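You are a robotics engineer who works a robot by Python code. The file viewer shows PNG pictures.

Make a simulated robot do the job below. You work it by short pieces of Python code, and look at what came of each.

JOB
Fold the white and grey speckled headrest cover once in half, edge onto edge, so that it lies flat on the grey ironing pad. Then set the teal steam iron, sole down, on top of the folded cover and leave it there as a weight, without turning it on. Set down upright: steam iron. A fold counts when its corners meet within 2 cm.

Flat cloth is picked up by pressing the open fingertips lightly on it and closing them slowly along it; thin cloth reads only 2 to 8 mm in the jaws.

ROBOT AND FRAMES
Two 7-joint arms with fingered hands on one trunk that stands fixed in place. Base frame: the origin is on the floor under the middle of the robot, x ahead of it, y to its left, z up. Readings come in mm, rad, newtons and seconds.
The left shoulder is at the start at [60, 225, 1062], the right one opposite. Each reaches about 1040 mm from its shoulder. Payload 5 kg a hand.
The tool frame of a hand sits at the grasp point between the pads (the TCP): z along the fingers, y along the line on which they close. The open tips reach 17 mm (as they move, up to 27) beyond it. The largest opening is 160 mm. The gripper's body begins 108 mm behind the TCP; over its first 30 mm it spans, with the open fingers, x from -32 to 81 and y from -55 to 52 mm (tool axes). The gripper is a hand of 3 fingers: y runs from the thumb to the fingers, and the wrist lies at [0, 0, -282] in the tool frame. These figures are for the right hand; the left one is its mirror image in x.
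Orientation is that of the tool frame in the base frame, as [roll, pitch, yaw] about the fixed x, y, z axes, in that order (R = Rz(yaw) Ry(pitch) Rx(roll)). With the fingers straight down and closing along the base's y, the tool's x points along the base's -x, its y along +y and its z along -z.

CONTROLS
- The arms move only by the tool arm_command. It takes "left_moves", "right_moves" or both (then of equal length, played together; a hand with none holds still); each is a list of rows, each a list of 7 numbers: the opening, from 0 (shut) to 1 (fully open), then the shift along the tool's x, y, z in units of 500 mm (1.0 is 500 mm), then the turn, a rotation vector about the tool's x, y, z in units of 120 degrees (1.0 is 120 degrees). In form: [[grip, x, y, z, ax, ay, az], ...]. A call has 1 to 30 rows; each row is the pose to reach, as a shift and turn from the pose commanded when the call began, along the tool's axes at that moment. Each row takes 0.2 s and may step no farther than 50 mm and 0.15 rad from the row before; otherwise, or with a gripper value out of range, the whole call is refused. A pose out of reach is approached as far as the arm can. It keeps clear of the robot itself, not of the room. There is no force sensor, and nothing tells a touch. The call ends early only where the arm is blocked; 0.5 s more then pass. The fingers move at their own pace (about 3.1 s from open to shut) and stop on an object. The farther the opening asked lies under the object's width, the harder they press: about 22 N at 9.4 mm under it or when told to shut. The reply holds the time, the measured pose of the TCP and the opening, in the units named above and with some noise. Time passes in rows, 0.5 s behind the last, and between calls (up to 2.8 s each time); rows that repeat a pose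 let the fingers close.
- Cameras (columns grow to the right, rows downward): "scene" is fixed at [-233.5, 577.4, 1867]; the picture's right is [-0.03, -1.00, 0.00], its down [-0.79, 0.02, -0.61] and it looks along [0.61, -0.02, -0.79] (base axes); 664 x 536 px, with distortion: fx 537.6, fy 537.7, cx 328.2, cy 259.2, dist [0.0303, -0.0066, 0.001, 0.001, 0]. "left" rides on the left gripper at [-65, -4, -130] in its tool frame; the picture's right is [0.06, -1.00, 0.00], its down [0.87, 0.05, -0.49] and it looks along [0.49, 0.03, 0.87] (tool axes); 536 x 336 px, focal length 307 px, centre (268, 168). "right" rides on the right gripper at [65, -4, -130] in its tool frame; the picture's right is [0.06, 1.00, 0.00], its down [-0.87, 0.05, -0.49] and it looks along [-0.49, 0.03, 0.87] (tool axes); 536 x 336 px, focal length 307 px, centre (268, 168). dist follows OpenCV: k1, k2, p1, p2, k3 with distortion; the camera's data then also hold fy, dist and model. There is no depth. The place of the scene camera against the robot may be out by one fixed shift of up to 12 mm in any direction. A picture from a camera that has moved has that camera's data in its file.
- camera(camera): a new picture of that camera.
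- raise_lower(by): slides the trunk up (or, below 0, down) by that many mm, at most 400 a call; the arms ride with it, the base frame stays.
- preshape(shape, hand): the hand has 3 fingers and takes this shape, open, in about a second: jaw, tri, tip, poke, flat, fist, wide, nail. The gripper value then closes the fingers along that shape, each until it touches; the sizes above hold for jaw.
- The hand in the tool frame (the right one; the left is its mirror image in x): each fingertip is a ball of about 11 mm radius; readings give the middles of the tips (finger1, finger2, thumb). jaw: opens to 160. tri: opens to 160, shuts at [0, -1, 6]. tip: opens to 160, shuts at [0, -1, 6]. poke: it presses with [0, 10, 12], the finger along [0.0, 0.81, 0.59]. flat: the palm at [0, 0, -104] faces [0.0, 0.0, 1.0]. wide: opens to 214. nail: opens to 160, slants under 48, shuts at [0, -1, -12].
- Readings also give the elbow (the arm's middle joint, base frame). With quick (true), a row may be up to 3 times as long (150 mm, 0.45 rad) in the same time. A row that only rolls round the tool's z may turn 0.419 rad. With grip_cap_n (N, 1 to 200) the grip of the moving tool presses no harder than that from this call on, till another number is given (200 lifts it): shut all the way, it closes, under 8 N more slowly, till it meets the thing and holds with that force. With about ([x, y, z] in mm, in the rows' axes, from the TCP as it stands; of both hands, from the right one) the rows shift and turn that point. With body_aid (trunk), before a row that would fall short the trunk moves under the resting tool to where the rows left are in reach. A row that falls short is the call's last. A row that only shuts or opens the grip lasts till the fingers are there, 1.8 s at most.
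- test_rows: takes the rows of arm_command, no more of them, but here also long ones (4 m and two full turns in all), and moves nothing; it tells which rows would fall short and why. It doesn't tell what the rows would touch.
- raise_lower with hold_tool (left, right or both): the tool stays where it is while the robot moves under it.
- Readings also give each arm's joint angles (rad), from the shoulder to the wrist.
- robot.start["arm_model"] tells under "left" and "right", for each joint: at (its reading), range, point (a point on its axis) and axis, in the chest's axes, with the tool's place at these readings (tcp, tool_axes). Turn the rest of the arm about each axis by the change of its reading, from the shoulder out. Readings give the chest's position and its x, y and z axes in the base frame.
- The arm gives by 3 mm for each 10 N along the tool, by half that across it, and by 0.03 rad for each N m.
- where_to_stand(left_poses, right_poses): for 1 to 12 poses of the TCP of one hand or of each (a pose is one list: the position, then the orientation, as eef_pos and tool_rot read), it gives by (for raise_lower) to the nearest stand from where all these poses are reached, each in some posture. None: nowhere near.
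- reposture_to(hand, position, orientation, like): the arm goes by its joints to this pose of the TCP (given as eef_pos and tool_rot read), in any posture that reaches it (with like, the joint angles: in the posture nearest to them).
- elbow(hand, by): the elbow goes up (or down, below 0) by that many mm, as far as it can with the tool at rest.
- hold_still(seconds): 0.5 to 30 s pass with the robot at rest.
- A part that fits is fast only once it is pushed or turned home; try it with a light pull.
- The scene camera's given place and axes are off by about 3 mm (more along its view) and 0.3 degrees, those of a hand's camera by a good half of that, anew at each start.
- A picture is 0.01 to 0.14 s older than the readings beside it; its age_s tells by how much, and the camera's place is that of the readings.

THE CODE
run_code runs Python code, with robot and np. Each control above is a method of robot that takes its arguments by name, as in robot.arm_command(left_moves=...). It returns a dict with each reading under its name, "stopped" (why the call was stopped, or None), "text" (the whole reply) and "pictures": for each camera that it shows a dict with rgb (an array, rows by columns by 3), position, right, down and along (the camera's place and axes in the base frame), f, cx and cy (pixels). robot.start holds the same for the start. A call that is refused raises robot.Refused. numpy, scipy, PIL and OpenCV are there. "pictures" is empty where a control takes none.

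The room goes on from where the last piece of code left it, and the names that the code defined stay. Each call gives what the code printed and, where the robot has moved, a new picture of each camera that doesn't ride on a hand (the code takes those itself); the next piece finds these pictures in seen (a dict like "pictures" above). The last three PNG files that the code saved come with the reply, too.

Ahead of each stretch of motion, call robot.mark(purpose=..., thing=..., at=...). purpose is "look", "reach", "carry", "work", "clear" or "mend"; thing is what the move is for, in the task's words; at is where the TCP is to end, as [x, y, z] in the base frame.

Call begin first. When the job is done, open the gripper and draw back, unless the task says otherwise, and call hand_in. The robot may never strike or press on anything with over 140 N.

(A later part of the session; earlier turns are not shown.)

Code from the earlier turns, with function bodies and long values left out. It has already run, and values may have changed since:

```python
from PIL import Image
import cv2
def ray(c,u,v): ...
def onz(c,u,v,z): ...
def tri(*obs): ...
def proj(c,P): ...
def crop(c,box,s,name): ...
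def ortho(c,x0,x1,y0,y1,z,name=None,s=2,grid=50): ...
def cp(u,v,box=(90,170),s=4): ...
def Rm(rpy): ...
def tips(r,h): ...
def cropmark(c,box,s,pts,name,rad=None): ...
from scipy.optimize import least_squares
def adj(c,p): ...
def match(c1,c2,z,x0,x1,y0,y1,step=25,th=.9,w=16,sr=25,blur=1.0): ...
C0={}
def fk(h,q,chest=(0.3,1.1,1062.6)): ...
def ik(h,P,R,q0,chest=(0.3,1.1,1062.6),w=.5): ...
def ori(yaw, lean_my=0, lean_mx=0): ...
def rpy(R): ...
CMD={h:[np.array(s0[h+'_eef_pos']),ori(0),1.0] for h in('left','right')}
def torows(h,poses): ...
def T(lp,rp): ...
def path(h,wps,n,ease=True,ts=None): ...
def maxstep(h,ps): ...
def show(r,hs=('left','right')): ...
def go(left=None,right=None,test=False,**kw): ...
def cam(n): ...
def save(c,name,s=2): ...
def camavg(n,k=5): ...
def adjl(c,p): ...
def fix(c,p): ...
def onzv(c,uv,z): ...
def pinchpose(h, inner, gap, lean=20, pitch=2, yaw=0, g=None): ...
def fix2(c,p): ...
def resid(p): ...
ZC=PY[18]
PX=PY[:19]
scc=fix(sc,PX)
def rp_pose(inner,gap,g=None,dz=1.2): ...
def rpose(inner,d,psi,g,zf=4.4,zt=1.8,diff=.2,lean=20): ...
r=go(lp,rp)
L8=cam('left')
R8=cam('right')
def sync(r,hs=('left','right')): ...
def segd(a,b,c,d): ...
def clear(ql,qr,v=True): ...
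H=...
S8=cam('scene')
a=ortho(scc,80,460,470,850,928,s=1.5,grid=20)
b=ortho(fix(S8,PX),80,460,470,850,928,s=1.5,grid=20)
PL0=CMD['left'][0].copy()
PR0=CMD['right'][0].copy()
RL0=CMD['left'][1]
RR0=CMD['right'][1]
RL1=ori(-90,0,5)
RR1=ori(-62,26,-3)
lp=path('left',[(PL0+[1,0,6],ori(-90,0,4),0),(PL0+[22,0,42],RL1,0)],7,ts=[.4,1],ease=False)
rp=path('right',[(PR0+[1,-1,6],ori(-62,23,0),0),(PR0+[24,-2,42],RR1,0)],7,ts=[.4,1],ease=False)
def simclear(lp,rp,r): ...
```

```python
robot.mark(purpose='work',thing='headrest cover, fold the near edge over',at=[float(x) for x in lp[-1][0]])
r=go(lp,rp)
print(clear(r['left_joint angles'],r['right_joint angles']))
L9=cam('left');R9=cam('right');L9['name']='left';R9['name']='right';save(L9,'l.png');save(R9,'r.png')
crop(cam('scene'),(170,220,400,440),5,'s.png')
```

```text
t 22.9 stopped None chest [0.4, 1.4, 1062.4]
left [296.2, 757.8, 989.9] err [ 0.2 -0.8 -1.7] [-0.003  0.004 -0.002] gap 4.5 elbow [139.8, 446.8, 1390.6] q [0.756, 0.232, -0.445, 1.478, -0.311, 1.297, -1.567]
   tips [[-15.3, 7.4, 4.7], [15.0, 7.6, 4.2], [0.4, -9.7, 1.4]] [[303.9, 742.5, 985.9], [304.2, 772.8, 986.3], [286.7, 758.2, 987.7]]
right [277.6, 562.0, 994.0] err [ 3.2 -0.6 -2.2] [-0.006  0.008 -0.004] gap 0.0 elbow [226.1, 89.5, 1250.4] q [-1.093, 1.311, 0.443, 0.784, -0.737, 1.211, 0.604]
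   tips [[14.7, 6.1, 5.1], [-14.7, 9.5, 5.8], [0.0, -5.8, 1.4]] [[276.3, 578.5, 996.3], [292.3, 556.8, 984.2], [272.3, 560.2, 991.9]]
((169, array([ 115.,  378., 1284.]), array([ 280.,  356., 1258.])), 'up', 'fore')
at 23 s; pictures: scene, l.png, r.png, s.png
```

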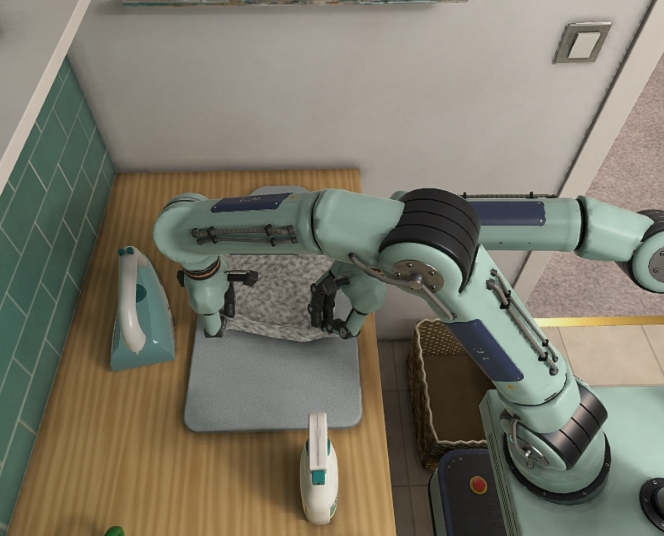

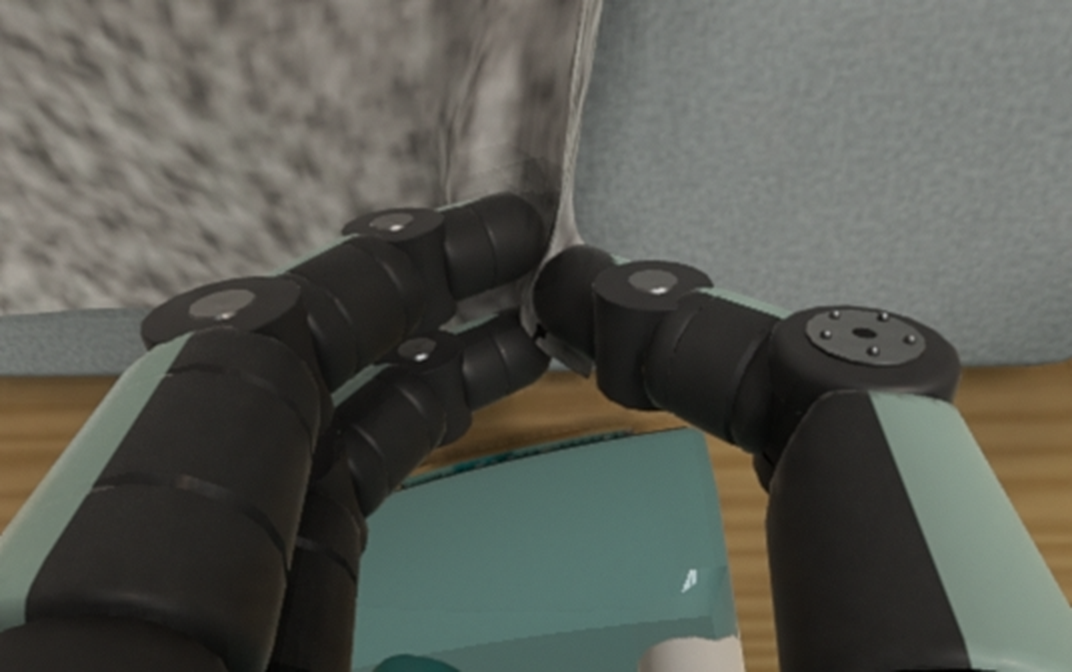

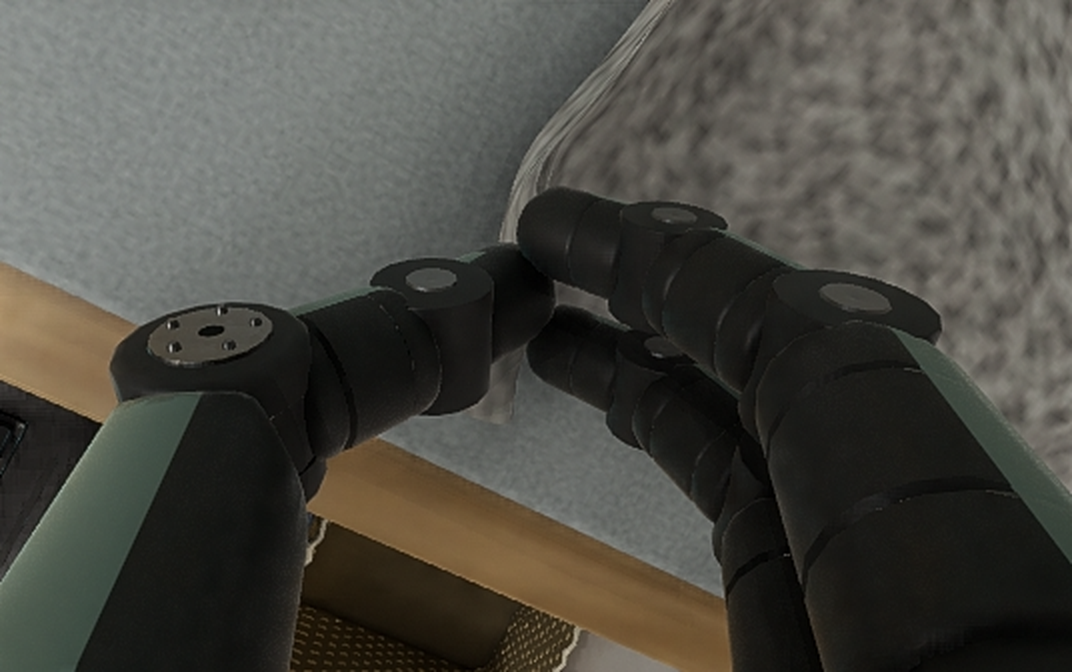

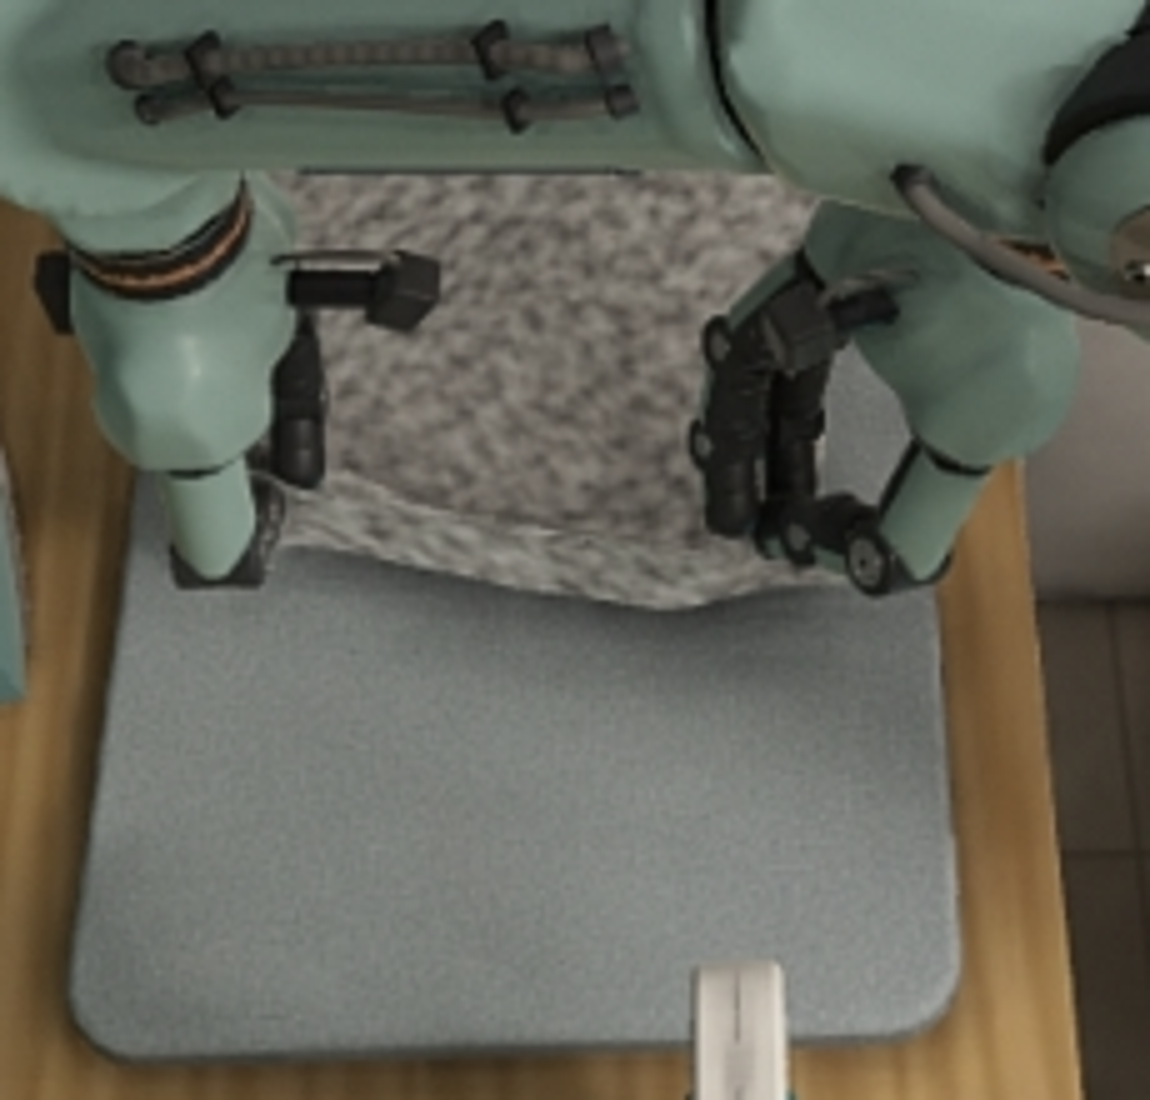

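```python
S9=seen['scene']
def rigid(c,z=None,box=(180,600,490,830),th=.85,sr=22,w=14,step=20,blur=0):
    z=z or ZC
    m=match(scc,c,z,*box,step=step,th=th,sr=sr,w=w,blur=blur)
    A=np.array([onz(scc,*a,z)[:2] for a,b in m]);B=np.array([onz(c,*b,z)[:2] for a,b in m])
    return A,B
def fitr(A,B):
    def f(p): 
        c,s=np.cos(p[2]),np.sin(p[2]);return lambda X:(np.array(X)[...,:2]-[450,650])@np.array([[c,s],[-s,c]])+[450,650]+p[:2]
    o=least_squares(lambda p:(f(p)(A)-B).ravel(),np.zeros(3),loss='cauchy');print('rigid',o.x.round(3),len(A),np.median(np.abs(o.fun)).round(2));return f(o.x)
A,B=rigid(fix(S9,PX),box=(340,560,500,820));F=fitr(A,B);print({k:F(v).round() for k,v in C0.items()})
yL=759;yR=561
lp=path('left',[((330,yL,1022),ori(-90,0,2),0),((378,yL,1036),ori(-90,0,0),0),((430,yL,1014),ori(-90,3,-3),0)],9)
rp=path('right',[((312,yR,1026),ori(-63,30,-2),0),((360,yR,1040),ori(-65,34,0),0),((412,yR,1018),ori(-67,38,2),0)],9)
simclear(lp,rp,r);go(lp,rp,test=True)
```

```text
rigid [-16.535   4.369  -0.008] 33 0.51
{'FL': array([550., 787.]), 'FR': array([531., 522.]), 'NR': array([171., 527.]), 'NL': array([191., 787.])}
171 0 0 | 175 0 0 | 180 0 0 | 185 0 0 | 189 0 0 | 193 0 0 | 197 0 0 | 201 0 0 | 205 0 0 | 
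left [21.326  0.024]
right [21.594  0.033]
every row is in reach
left fingertips at the last pose, as now bent (base frame): [[437.0, 744.0, 1008.0], [437.0, 774.0, 1011.0], [419.0, 759.0, 1013.0]]
right fingertips at the last pose, as now bent (base frame): [[412.0, 576.0, 1022.0], [427.0, 556.0, 1005.0], [407.0, 559.0, 1013.0]]
at 23 s; pictures: scene
```

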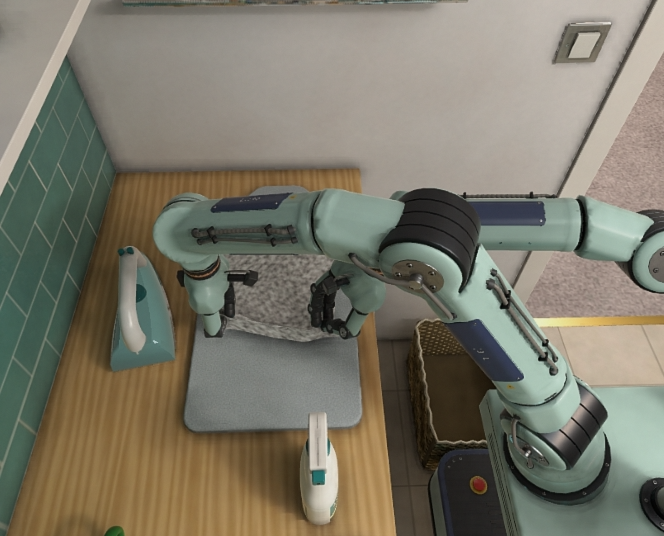

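```python
def mirror(P,xf,phi):
    n=np.array([np.cos(phi),-np.sin(phi)]);P=np.array(P)[:2];return P-2*((P-[xf,655])@n)*n
def bestfold(F):
    o=least_squares(lambda p:np.r_[mirror(F(C0['NL']),*p)-F(C0['FL']),mirror(F(C0['NR']),*p)-F(C0['FR'])],[370,0.]);print('fold',o.x.round(3),'errs',o.fun.round(1));return o.x
xf,phi=bestfold(F)
print('pinch targets',mirror(F([267,758]),xf,phi).round(),mirror(F([258,557]),xf,phi).round())
lp=path('left',[((325,759,1020),ori(-90,0,2),0),((365,759,1033),ori(-90,0,0),0),((412,758,1013),ori(-90,3,-3),0)],9)
rp=path('right',[((312,561,1024),ori(-64,30,-2),0),((356,560,1036),ori(-67,34,0),0),((406,559,1016),ori(-70,38,2),0)],9)
robot.mark(purpose='work',thing='headrest cover, fold the near edge over',at=[412,758,1013])
r=go(lp,rp)
L10=cam('left');R10=cam('right');L10['name']='left';R10['name']='right';save(L10,'l.png');save(R10,'r.png')
crop(cam('scene'),(170,170,400,390),5,'s.png')
```

```text
fold [360.803   0.031] errs [-11.9 -10.   11.3  -6.9]
pinch targets [477. 757.] [475. 556.]
t 25.5 stopped None chest [0.1, 1.2, 1062.4]
left [410.2, 757.7, 1012.4] err [-1.8 -0.3 -0.6] [ 0.002 -0.003 -0.   ] gap 4.4 elbow [217.0, 458.1, 1349.5] q [0.569, 0.429, -0.435, 1.157, -0.553, 1.534, -1.372]
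   tips [[-15.3, 7.4, 4.7], [15.0, 7.6, 4.2], [-0.7, -8.9, 1.8]] [[417.3, 742.7, 1006.5], [417.6, 772.9, 1008.6], [401.2, 757.1, 1011.0]]
right [405.3, 557.8, 1012.9] err [-0.7 -1.2 -3.1] [-0.007  0.004  0.001] gap 0.0 elbow [289.9, 49.3, 1250.8] q [-0.904, 1.278, 0.466, 0.845, -0.663, 0.942, 0.623]
   tips [[15.5, 4.6, 4.2], [-14.7, 9.5, 5.8], [0.0, -5.8, 1.4]] [[404.1, 573.1, 1019.4], [419.6, 553.0, 1002.3], [399.9, 557.1, 1010.4]]
at 28 s; pictures: scene, l.png, r.png, s.png
```

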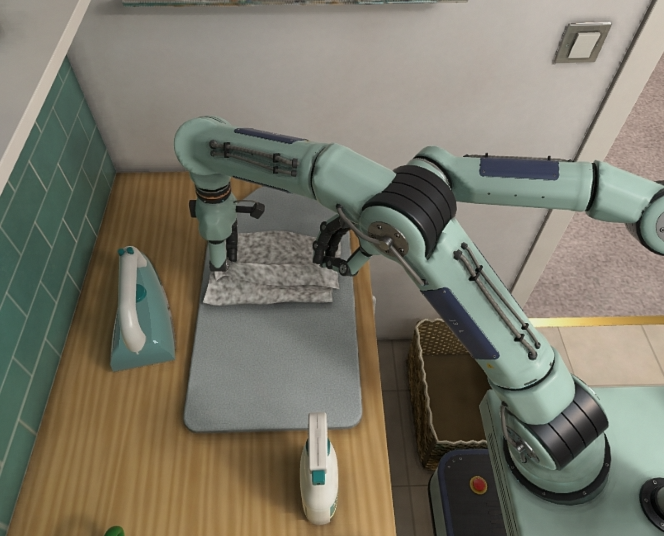

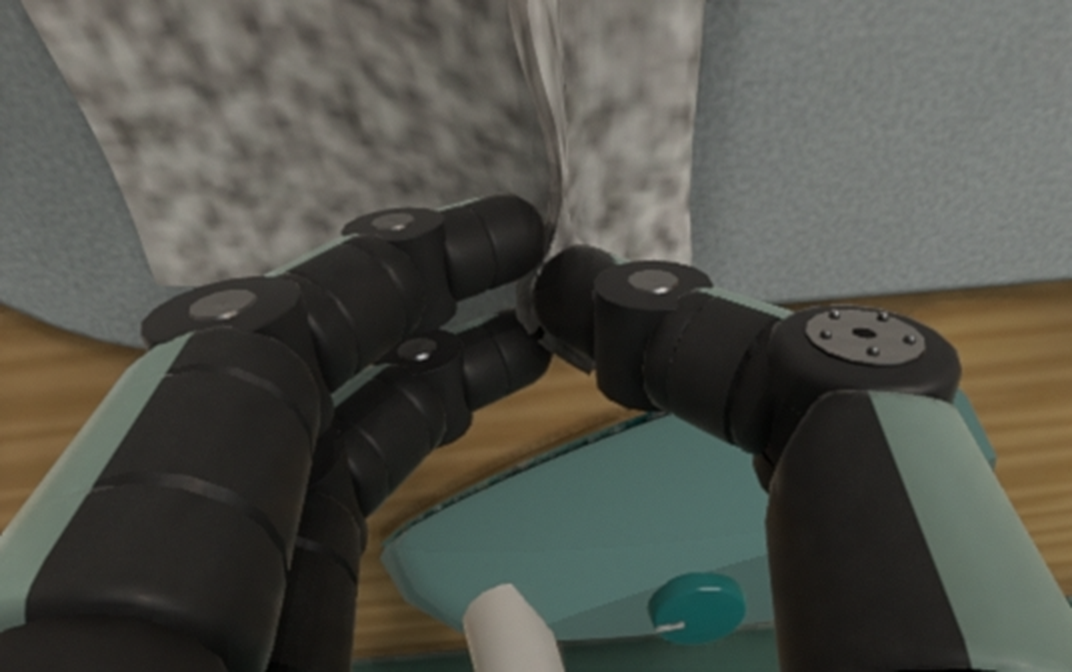

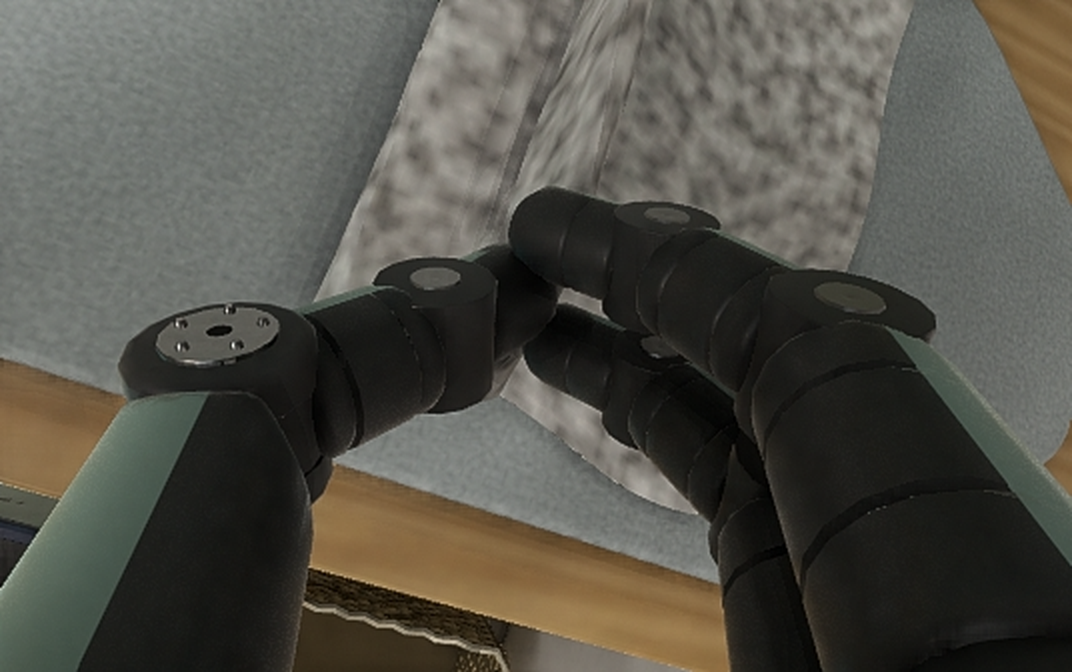

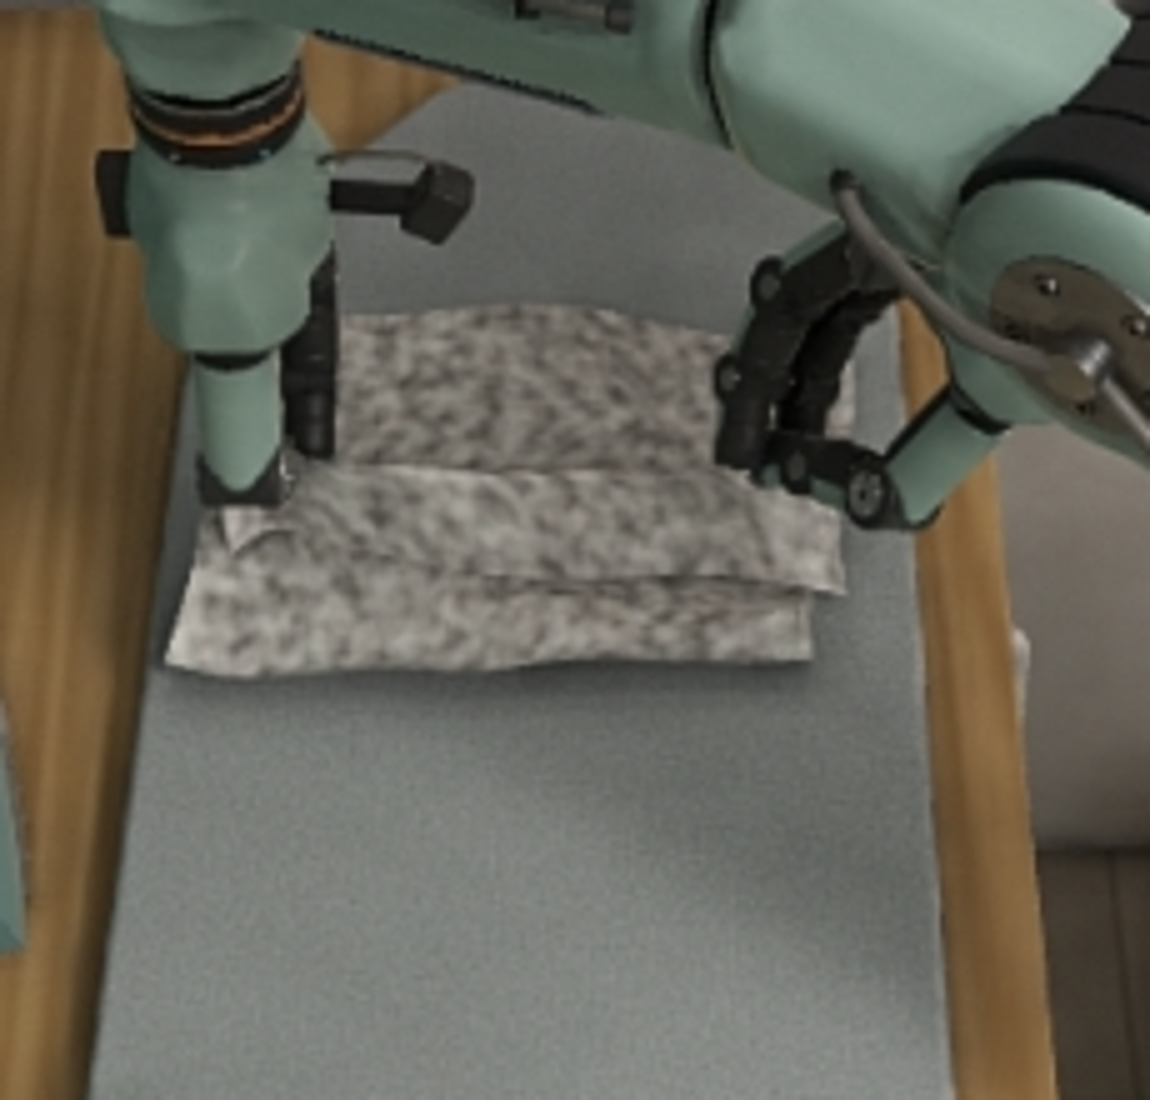

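```python
S10=cam('scene');s10=fix(S10,PX);l10=fix(L10,PX);r10=fix(R10,PX)
A,B=rigid(l10,box=(400,600,640,830),blur=1.5,step=10,sr=22,w=12);F=fitr(A,B);print({k:F(v).round() for k,v in C0.items()})
A,B=rigid(r10,box=(400,600,500,700),blur=1.5,step=10,sr=22,w=12);F=fitr(A,B);print({k:F(v).round() for k,v in C0.items()})
print('FL',onz(l10,158/2,285/2,ZC))
a=ortho(l10,300,600,650,850,ZC,s=2.5,grid=20);b=ortho(r10,300,600,480,700,ZC,s=2.5,grid=20)
Image.fromarray(np.hstack([a,b])).save('a.png')
crop(S10,(195,220,360,320),8,'s.png')
for z in(935,945,955): print(z,'foldL',onz(s10,*cp(167,660,(170,170),5),z).round(),'foldR',onz(s10,*cp(810,657,(170,170),5),z).round(),'L cam',onz(l10,346,120,z).round(),onz(l10,351,2,z).round(),'R cam',onz(r10,157,150,z).round(),onz(r10,220,1,z).round())
for z in(950,960,970,980): print(z,'NR',onz(s10,*cp(845,594,(170,170),5),z).round(),'NL',onz(s10,*cp(233,553,(170,170),5),z).round(),'mid',onz(s10,*cp(560,582,(170,170),5),z).round())
```

```text
rigid [-16.529   5.848  -0.02 ] 72 0.28
{'FL': array([552., 787.]), 'FR': array([529., 523.]), 'NR': array([170., 532.]), 'NL': array([193., 792.])}
rigid [-17.432   5.32   -0.017] 25 0.28
{'FL': array([550., 786.]), 'FR': array([529., 523.]), 'NR': array([169., 530.]), 'NL': array([191., 790.])}
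FL [552.10174875 785.84755316 930.21979032]
935 foldL [364. 808. 935.] foldR [358. 546. 935.] L cam [352. 783. 935.] [354. 706. 935.] R cam [352. 547. 935.] [353. 667. 935.]
945 foldL [357. 805. 945.] foldR [351. 546. 945.] L cam [355. 778. 945.] [357. 705. 945.] R cam [353. 546. 945.] [354. 660. 945.]
955 foldL [351. 803. 955.] foldR [345. 546. 955.] L cam [358. 774. 955.] [360. 704. 955.] R cam [355. 545. 955.] [355. 653. 955.]
950 NR [378. 531. 950.] NL [406. 783. 950.] mid [387. 648. 950.]
960 NR [371. 531. 960.] NL [399. 781. 960.] mid [381. 647. 960.]
970 NR [365. 532. 970.] NL [392. 778. 970.] mid [374. 646. 970.]
980 NR [358. 532. 980.] NL [385. 776. 980.] mid [367. 645. 980.]
at 28 s; pictures: a.png, s.png
```

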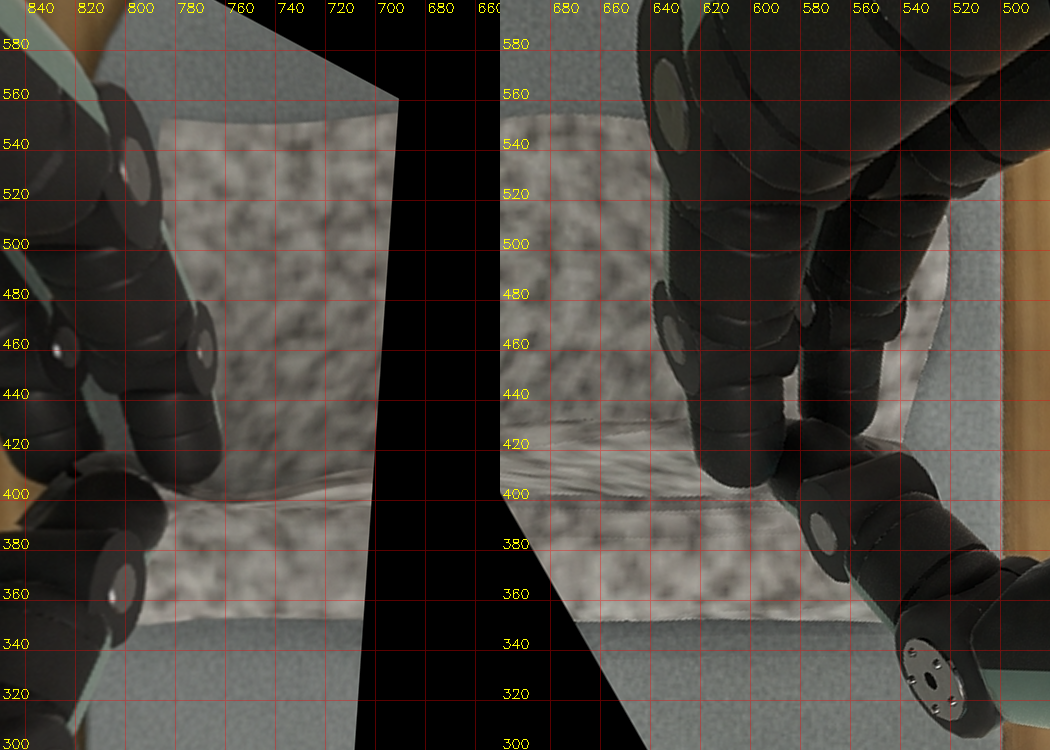

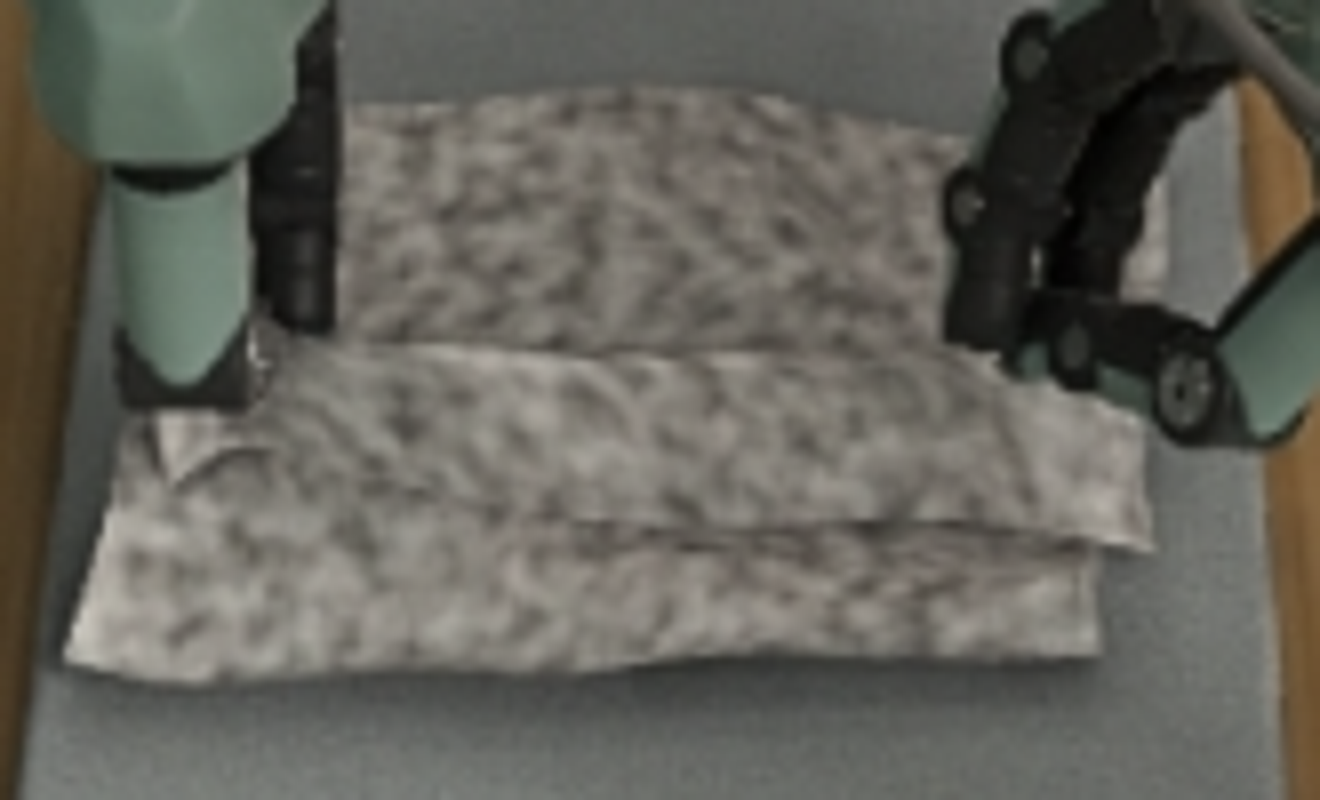

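```python
lp=path('left',[((442,757.5,998),ori(-90,5,-4),0),((462,757,976),ori(-90,6,-5),0)],6)
rp=path('right',[((438,558,1001),ori(-72,41,2),0),((460,557,980),ori(-74,43,2),0)],6)
simclear(lp,rp,r)
robot.mark(purpose='work',thing='headrest cover, lay the edge onto the far edge',at=[462,757,976])
r=go(lp,rp)
L11=cam('left');R11=cam('right');L11['name']='left';R11['name']='right';save(L11,'l.png');save(R11,'r.png')
S11=cam('scene');crop(S11,(195,210,360,320),8,'s.png')
```

```text
218 0 0 | 223 0 0 | 230 0 0 | 235 0 0 | 240 0 0 | 243 0 0 | 
t 29.5 stopped None chest [-1.2, 0.9, 1063.1]
left [459.5, 758.3, 974.6] err [-2.5  1.3 -1.4] [ 0.004 -0.004  0.003] gap 4.4 elbow [260.0, 460.9, 1327.0] q [0.52, 0.546, -0.435, 1.1, -0.571, 1.471, -1.25]
   tips [[-15.3, 7.4, 4.7], [15.0, 7.6, 4.2], [-0.7, -10.0, 1.9]] [[466.4, 743.6, 967.7], [466.8, 773.7, 971.4], [449.4, 757.8, 973.5]]
right [460.2, 556.3, 976.0] err [ 0.2 -0.7 -4. ] [-0.009 -0.002 -0.   ] gap 0.0 elbow [327.6, 33.5, 1216.6] q [-0.784, 1.347, 0.543, 0.862, -0.672, 0.792, 0.646]
   tips [[15.2, 3.0, 4.2], [-14.5, 3.0, 3.8], [-0.2, -3.0, 2.1]] [[458.6, 570.5, 983.3], [467.5, 549.2, 964.6], [457.5, 557.0, 973.7]]
at 30 s; pictures: scene, l.png, r.png, s.png
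```

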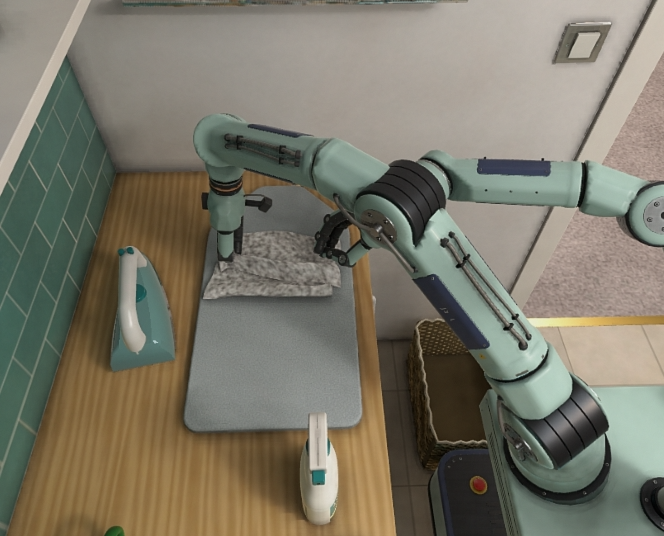

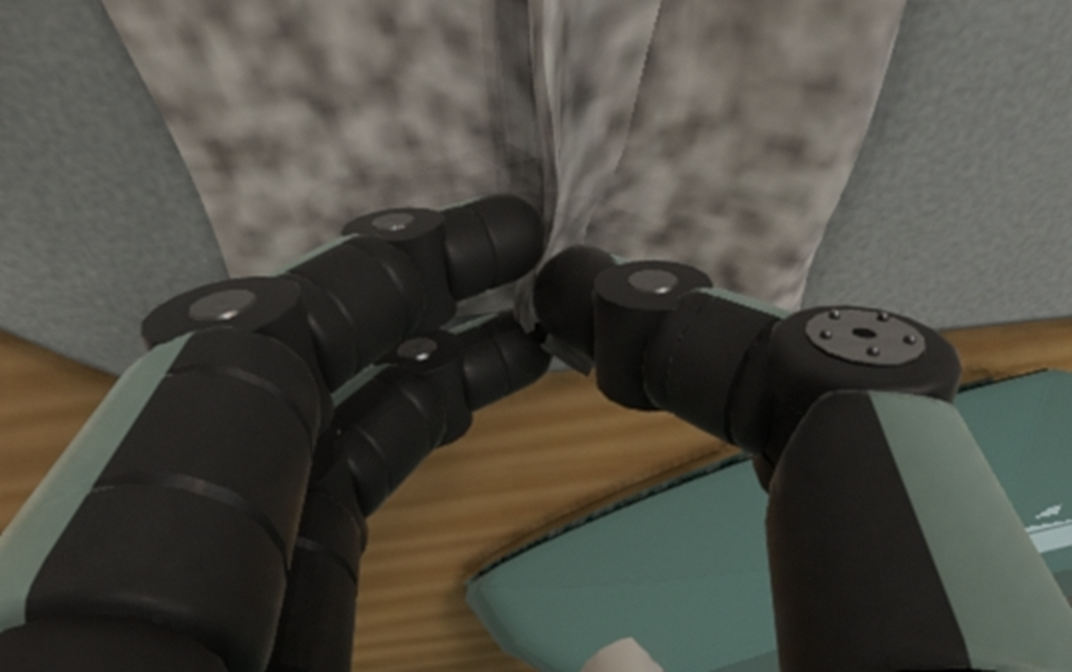

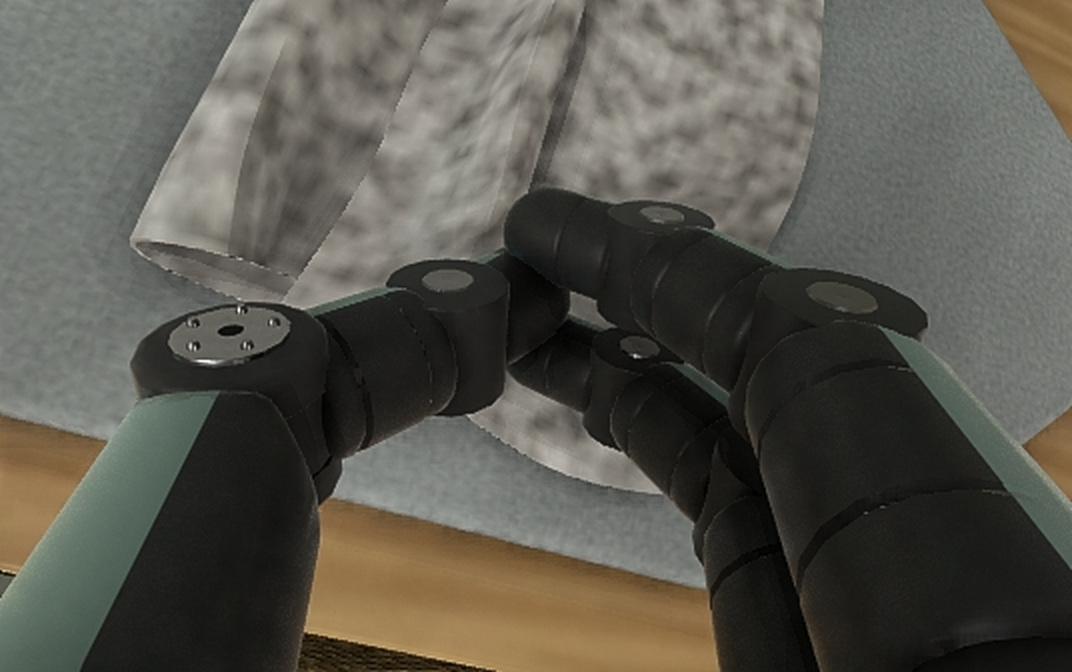

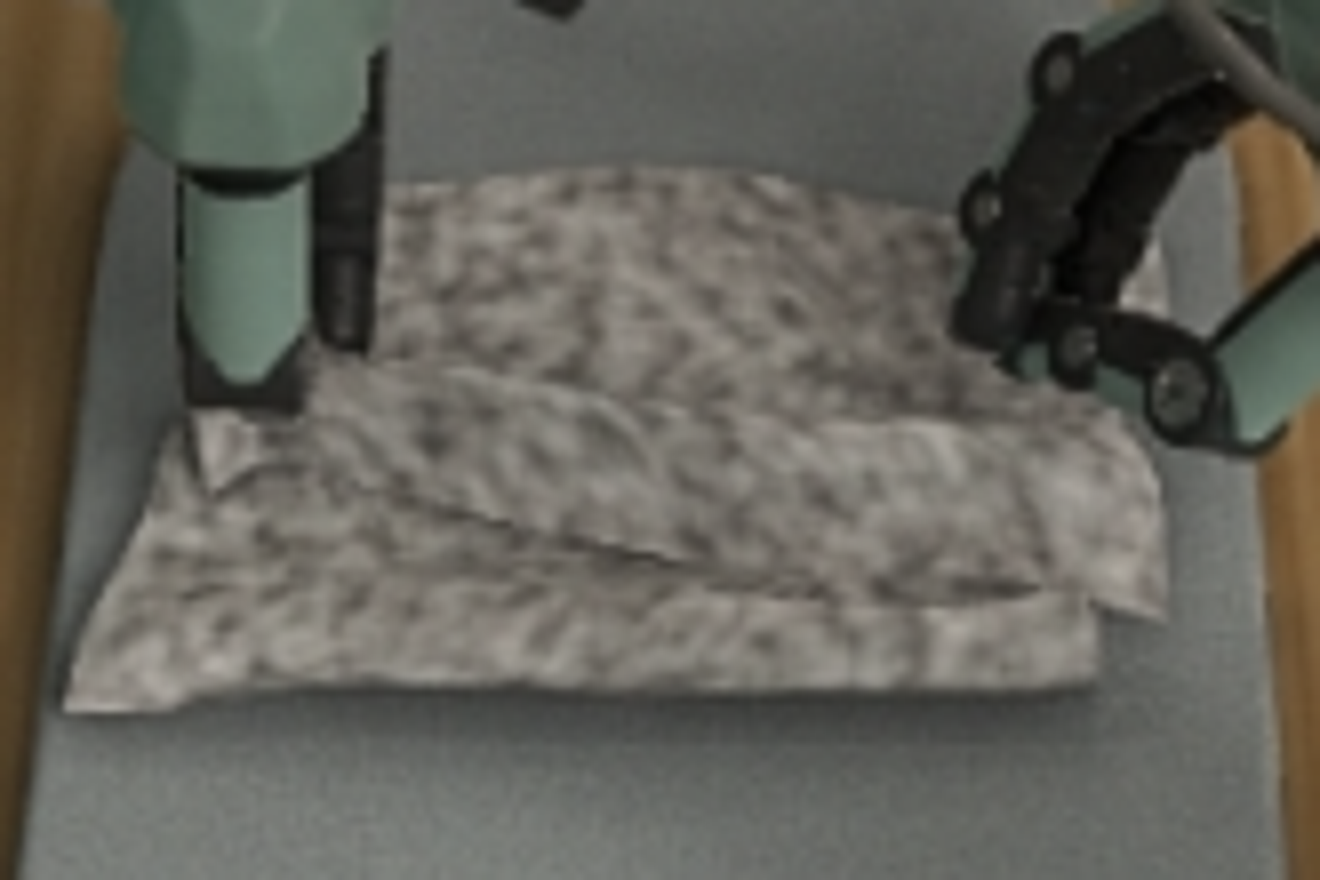

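```python
s11=fix(S11,PX);l11=fix(L11,PX);r11=fix(R11,PX)
print(r11['position'],l11['position'])
def c8(u,v): return cp(u,v,(195,210),8)
def h2(u,v): return u/2-.25,v/2-.25
def curve3d(c1,pts1,c2,pts2):
    out=[]
    q=np.array(pts2,float);t=np.linspace(0,len(q)-1,400);q=np.stack([np.interp(t,np.arange(len(q)),q[:,i]) for i in(0,1)],1)
    for u in pts1:
        best=None
        for z in np.arange(925,1010,.5):
            P=onz(c1,*u,z);d=np.linalg.norm(q-proj(c2,P)[0],axis=1).min()
            if best is None or d<best[0]: best=(d,P)
        out.append(np.r_[best[1].round(),round(best[0],1)])
    return np.array(out)
edgeS=[c8(*p) for p in[(215,492),(265,468),(320,468),(380,490),(480,517),(580,543),(700,570),(800,592),(900,603),(970,598),(1040,588),(1090,598),(1165,622)]]
print('edge R\n',curve3d(r11,[h2(*p) for p in[(447,2),(418,62),(390,128),(362,185),(330,238),(298,278),(284,300)]],s11,edgeS))
print('edge L\n',curve3d(l11,[h2(*p) for p in[(661,2),(645,75),(622,155),(595,210)]],s11,edgeS))
foldS=[c8(*p) for p in[(65,712),(170,712),(220,695),(320,686),(500,688),(700,695),(900,695),(1095,685)]]
print('fold R\n',curve3d(r11,[h2(*p) for p in[(252,2),(205,90),(165,170),(132,240)]],s11,foldS))
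print('fold L\n',curve3d(l11,[h2(*p) for p in[(905,2),(872,115),(835,210),(802,300)]],s11,foldS))
crestS=[c8(*p) for p in[(380,360),(480,372),(620,398),(780,420),(950,422),(1100,425),(1150,470)]]
print('crest R\n',curve3d(r11,[h2(*p) for p in[(585,2),(560,90),(533,185)]],s11,crestS))
a=ortho(l11,340,600,650,850,ZC,s=3,grid=20);b=ortho(r11,340,600,480,700,ZC,s=3,grid=20)
Image.fromarray(np.hstack([a,b])).save('a.png')
crop(R11,(40,0,360,260),4,'r.png')
```

```text
[ 432.29724541  511.6618044  1110.55647155] [ 468.19517415  678.74910861 1099.55947351]
edge R
 [[413.  654.  935.    0.1]
 [410.  633.  930.    0.1]
 [408.  610.  926.    0.1]
 [406.  589.  926.    0. ]
 [404.  567.  932.    0.1]
 [400.  552.  936.    0. ]
 [399.  545.  936.    0.1]]
edge L
 [[425.  701.  939.    0.2]
 [429.  716.  941.    0.1]
 [435.  735.  943.    0.1]
 [442.  751.  942.    0.1]]
fold R
 [[365.  621.  944.    0.1]
 [363.  591.  946.    0.2]
 [363.  566.  947.    0.1]
 [363.  546.  948.    0.1]]
fold L
 [[369.  704.  945.    0.2]
 [370.  730.  945.    0.1]
 [372.  758.  942.    0.1]
 [371.  793.  934.    0.1]]
crest R
 [[453.  660.  952.    0.1]
 [455.  634.  944.    0.1]
 [455.  601.  940.    0.1]]
at 30 s; pictures: a.png, r.png
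```

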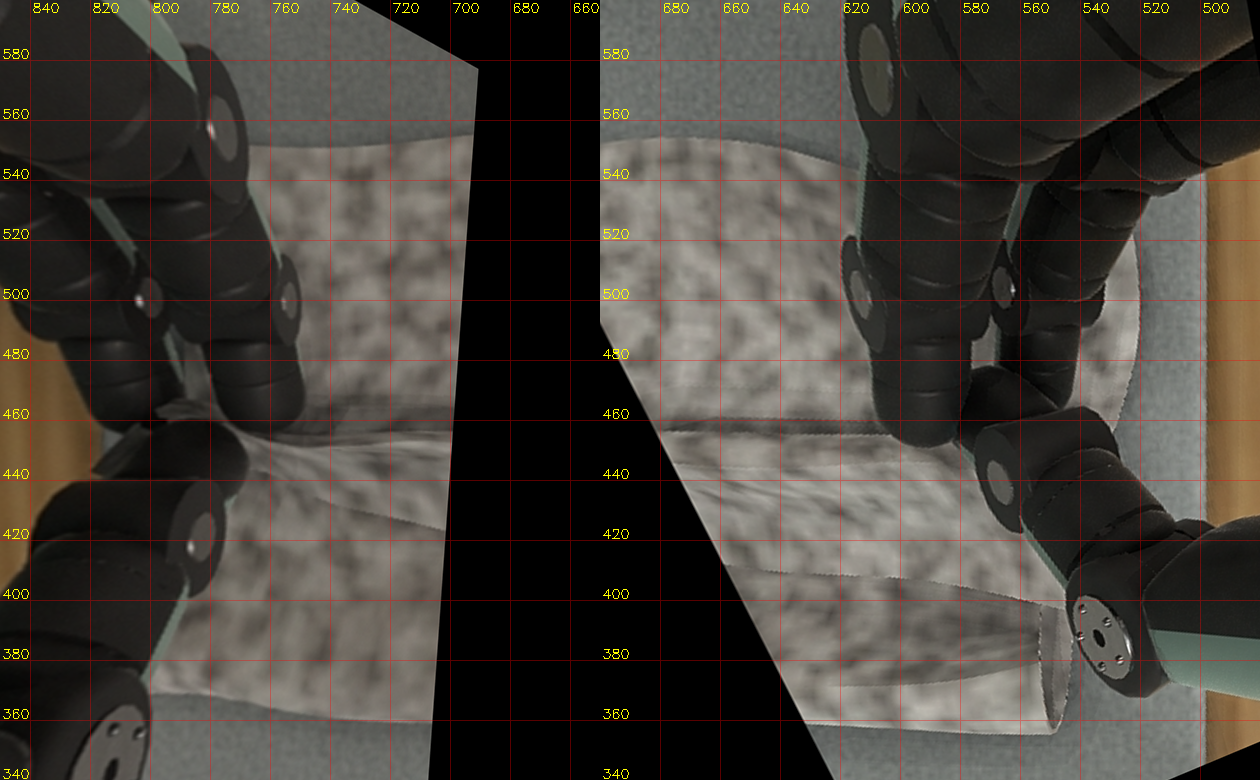

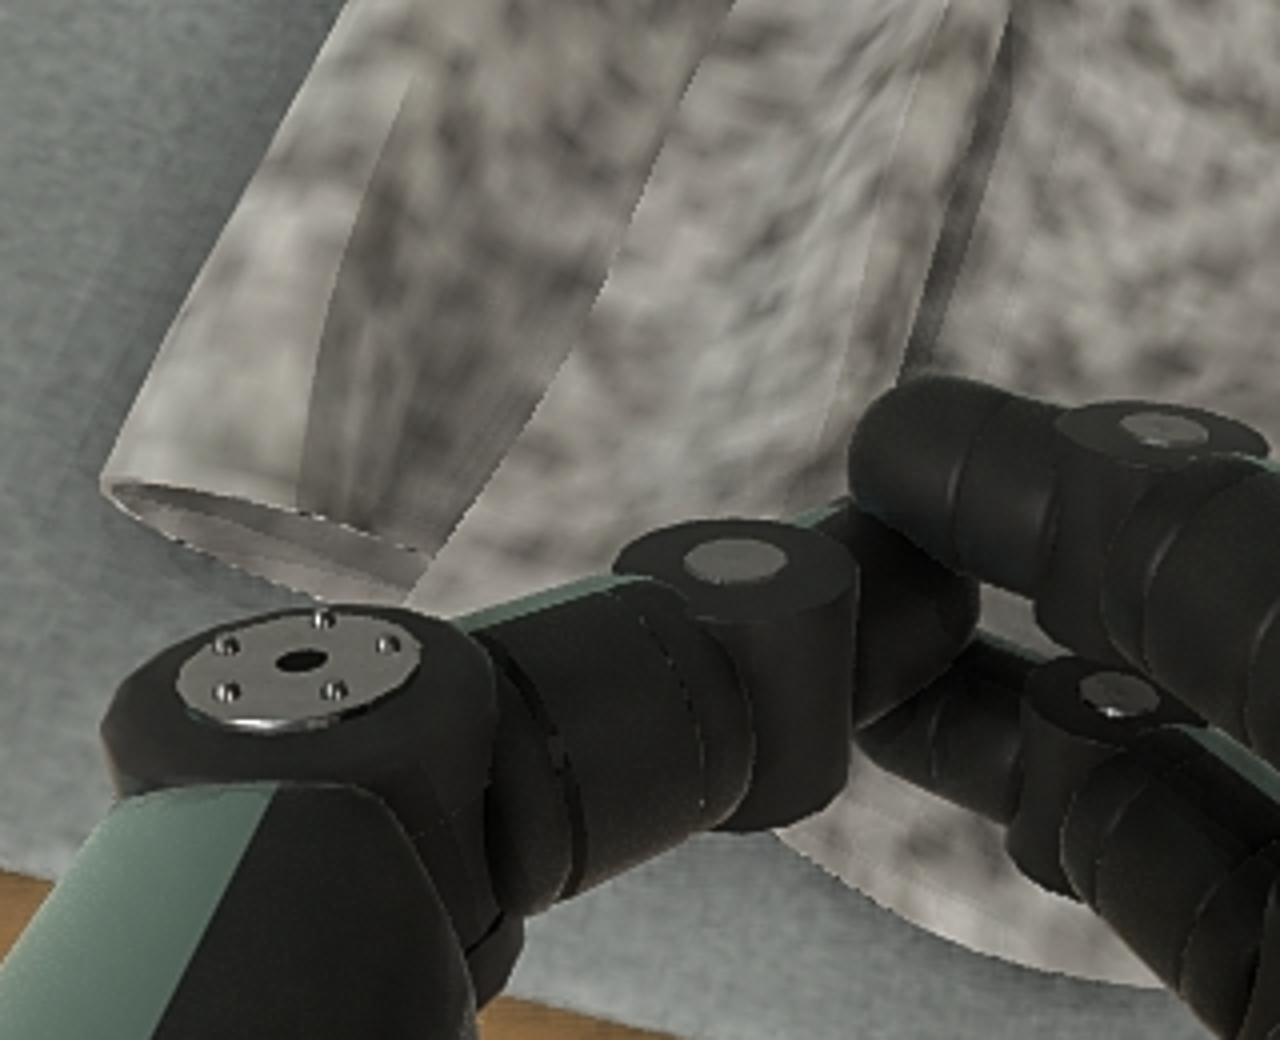

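```python
REF=cv2.cvtColor(ortho(scc,170,590,500,820,ZC,grid=0,s=1),cv2.COLOR_RGB2GRAY).astype(np.float32) # row r: x=590-r, col q: y=820-q
def flapmatch(c,z,box,flip=True,w=9,step=8,th=.85,blur=1.3,xf=370,sr=35,angs=(-8,-4,0,4,8)):
    x0,x1,y0,y1=box
    B=cv2.cvtColor(ortho(c,x0-20,x1+20,y0-20,y1+20,z,grid=0,s=1),cv2.COLOR_RGB2GRAY).astype(np.float32)
    if blur:B=cv2.GaussianBlur(B,(0,0),blur)
    out=[]
    for x in range(x0,x1+1,step):
        for y in range(y0,y1+1,step):
            r_,q_=x1+20-x,y1+20-y;best=(0,)
            for a in angs:
                Mx=cv2.getRotationMatrix2D((q_,r_),a,1);Mx[:,2]+=[w-q_,w-r_]
                t=cv2.warpAffine(B,Mx,(2*w+1,2*w+1))
                if t.min()<40 or t.std()<4: continue
                if flip:t=t[::-1].copy()
                ex=(2*xf-x if flip else x)+12;er,eq=int(590-ex),int(820-(y-4))
                ra,qa=max(er-sr-w,0),max(eq-20-w,0)
                Rg=REF[ra:er+sr+w,qa:eq+20+w]
                if min(Rg.shape)<=2*w+1: continue
                res=cv2.matchTemplate(Rg,t,cv2.TM_CCOEFF_NORMED);_,m,_,(j,i)=cv2.minMaxLoc(res)
                if m>best[0]:best=(m,590-(ra+i+w),820-(qa+j+w),a)
            if best[0]>th: out.append((x,y,best[1],best[2],best[3],round(best[0],2)))
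    return np.array(out)
for c,box in((l11,(385,420,712,775)),(r11,(385,398,565,640))):
    o=flapmatch(c,938,box,th=.8)
    if len(o): print(np.c_[o,o[:,0]+o[:,2],o[:,1]-o[:,3]])
A,B=rigid(l11,box=(450,600,640,830),blur=1.5,step=10,sr=22,w=12);F=fitr(A,B);print({k:F(v).round() for k,v in C0.items()})
```

```text
[[385.   720.   349.   709.     8.     0.92 734.    11.  ]
 [385.   728.   350.   717.     8.     0.88 735.    11.  ]
 [385.   736.   376.   746.     4.     0.83 761.   -10.  ]
 [385.   744.   353.   732.     8.     0.86 738.    12.  ]
 [385.   752.   354.   740.     8.     0.85 739.    12.  ]
 [385.   760.   354.   747.     8.     0.81 739.    13.  ]
 [393.   720.   342.   710.     8.     0.93 735.    10.  ]
 [393.   728.   344.   718.     8.     0.89 737.    10.  ]
 [393.   736.   345.   726.     8.     0.89 738.    10.  ]
 [393.   744.   346.   734.     8.     0.83 739.    10.  ]
 [393.   752.   347.   741.     8.     0.83 740.    11.  ]
 [393.   760.   348.   748.     8.     0.81 741.    12.  ]
 [401.   720.   336.   711.     8.     0.93 737.     9.  ]
 [401.   728.   337.   719.     8.     0.91 738.     9.  ]
 [401.   736.   338.   727.     8.     0.94 739.     9.  ]
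 [401.   744.   340.   735.     8.     0.96 741.     9.  ]
 [401.   752.   341.   743.     8.     0.94 742.     9.  ]
 [401.   760.   343.   752.     8.     0.94 744.     8.  ]
 [401.   768.   344.   760.     8.     0.89 745.     8.  ]
 [409.   712.   326.   705.     4.     0.88 735.     7.  ]
 [409.   720.   328.   712.     8.     0.94 737.     8.  ]
 [409.   728.   329.   721.     8.     0.95 738.     7.  ]
 [409.   736.   331.   729.     8.     0.95 740.     7.  ]
 [409.   744.   333.   737.     8.     0.94 742.     7.  ]
 [409.   752.   334.   745.     8.     0.95 743.     7.  ]
 [409.   760.   336.   754.     8.     0.96 745.     6.  ]
 [417.   712.   320.   706.     8.     0.92 737.     6.  ]
 [417.   720.   321.   714.     8.     0.94 738.     6.  ]
 [417.   728.   322.   722.     8.     0.96 739.     6.  ]
 [417.   736.   323.   730.     8.     0.97 740.     6.  ]
 [417.   744.   325.   738.     8.     0.96 742.     6.  ]
 [417.   752.   327.   747.     8.     0.95 744.     5.  ]
 [417.   760.   328.   756.     8.     0.93 745.     4.  ]]
[[393.   597.   329.   586.     8.     0.83 722.    11.  ]
 [393.   605.   330.   593.     8.     0.83 723.    12.  ]
 [393.   613.   332.   600.     8.     0.84 725.    13.  ]
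 [393.   621.   344.   631.     4.     0.82 737.   -10.  ]
 [393.   629.   332.   615.     4.     0.82 725.    14.  ]]
rigid [-16.118   5.743  -0.016] 28 0.22
{'FL': array([552., 787.]), 'FR': array([530., 523.]), 'NR': array([170., 531.]), 'NL': array([193., 791.])}
at 30 s; pictures: none, as the robot has not moved
```

```python
f2=np.array([-14.5,3,3.8])
def rtip(x,y,z,R=None):
    R=ori(-74,43,2) if R is None else R
    return (np.array([x,y,z+4.])-R@f2,R,0)
robot.mark(purpose='mend',thing='headrest cover, roll out the turned-back strip',at=[448,577,962])
rp=path('right',[rtip(448,558,974),rtip(420,568,968),rtip(412,570,953),rtip(425,570,951.5),rtip(456,570,951.5)],12,ease=False)
go(None,rp,test=True)
r=go(None,rp)
R12=cam('right');R12['name']='right';save(R12,'r.png');L12=cam('left');L12['name']='left';save(L12,'l.png')
S12=cam('scene');crop(S12,(195,210,360,320),8,'s.png')
```

```text
right [11.52  0.  ]
every row is in reach
right fingertips at the last pose, as now bent (base frame): [[447.0, 590.0, 972.0], [456.0, 569.0, 953.0], [446.0, 577.0, 962.0]]
t 32.4 stopped None chest [-1.2, 1.0, 1063.1]
right [448.4, 575.3, 965.4] err [-0.3 -1.7 -1.6] [-0.008  0.007  0.002] gap 0.0 elbow [315.2, 53.2, 1199.9] q [-0.827, 1.405, 0.531, 0.775, -0.651, 0.815, 0.628]
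   tips [[15.2, 3.0, 4.2], [-14.5, 3.0, 3.8], [-0.2, -3.0, 2.1]] [[446.9, 589.5, 972.7], [455.6, 568.2, 953.9], [445.6, 576.0, 963.1]]
at 32 s; pictures: scene, r.png, l.png, s.png
```

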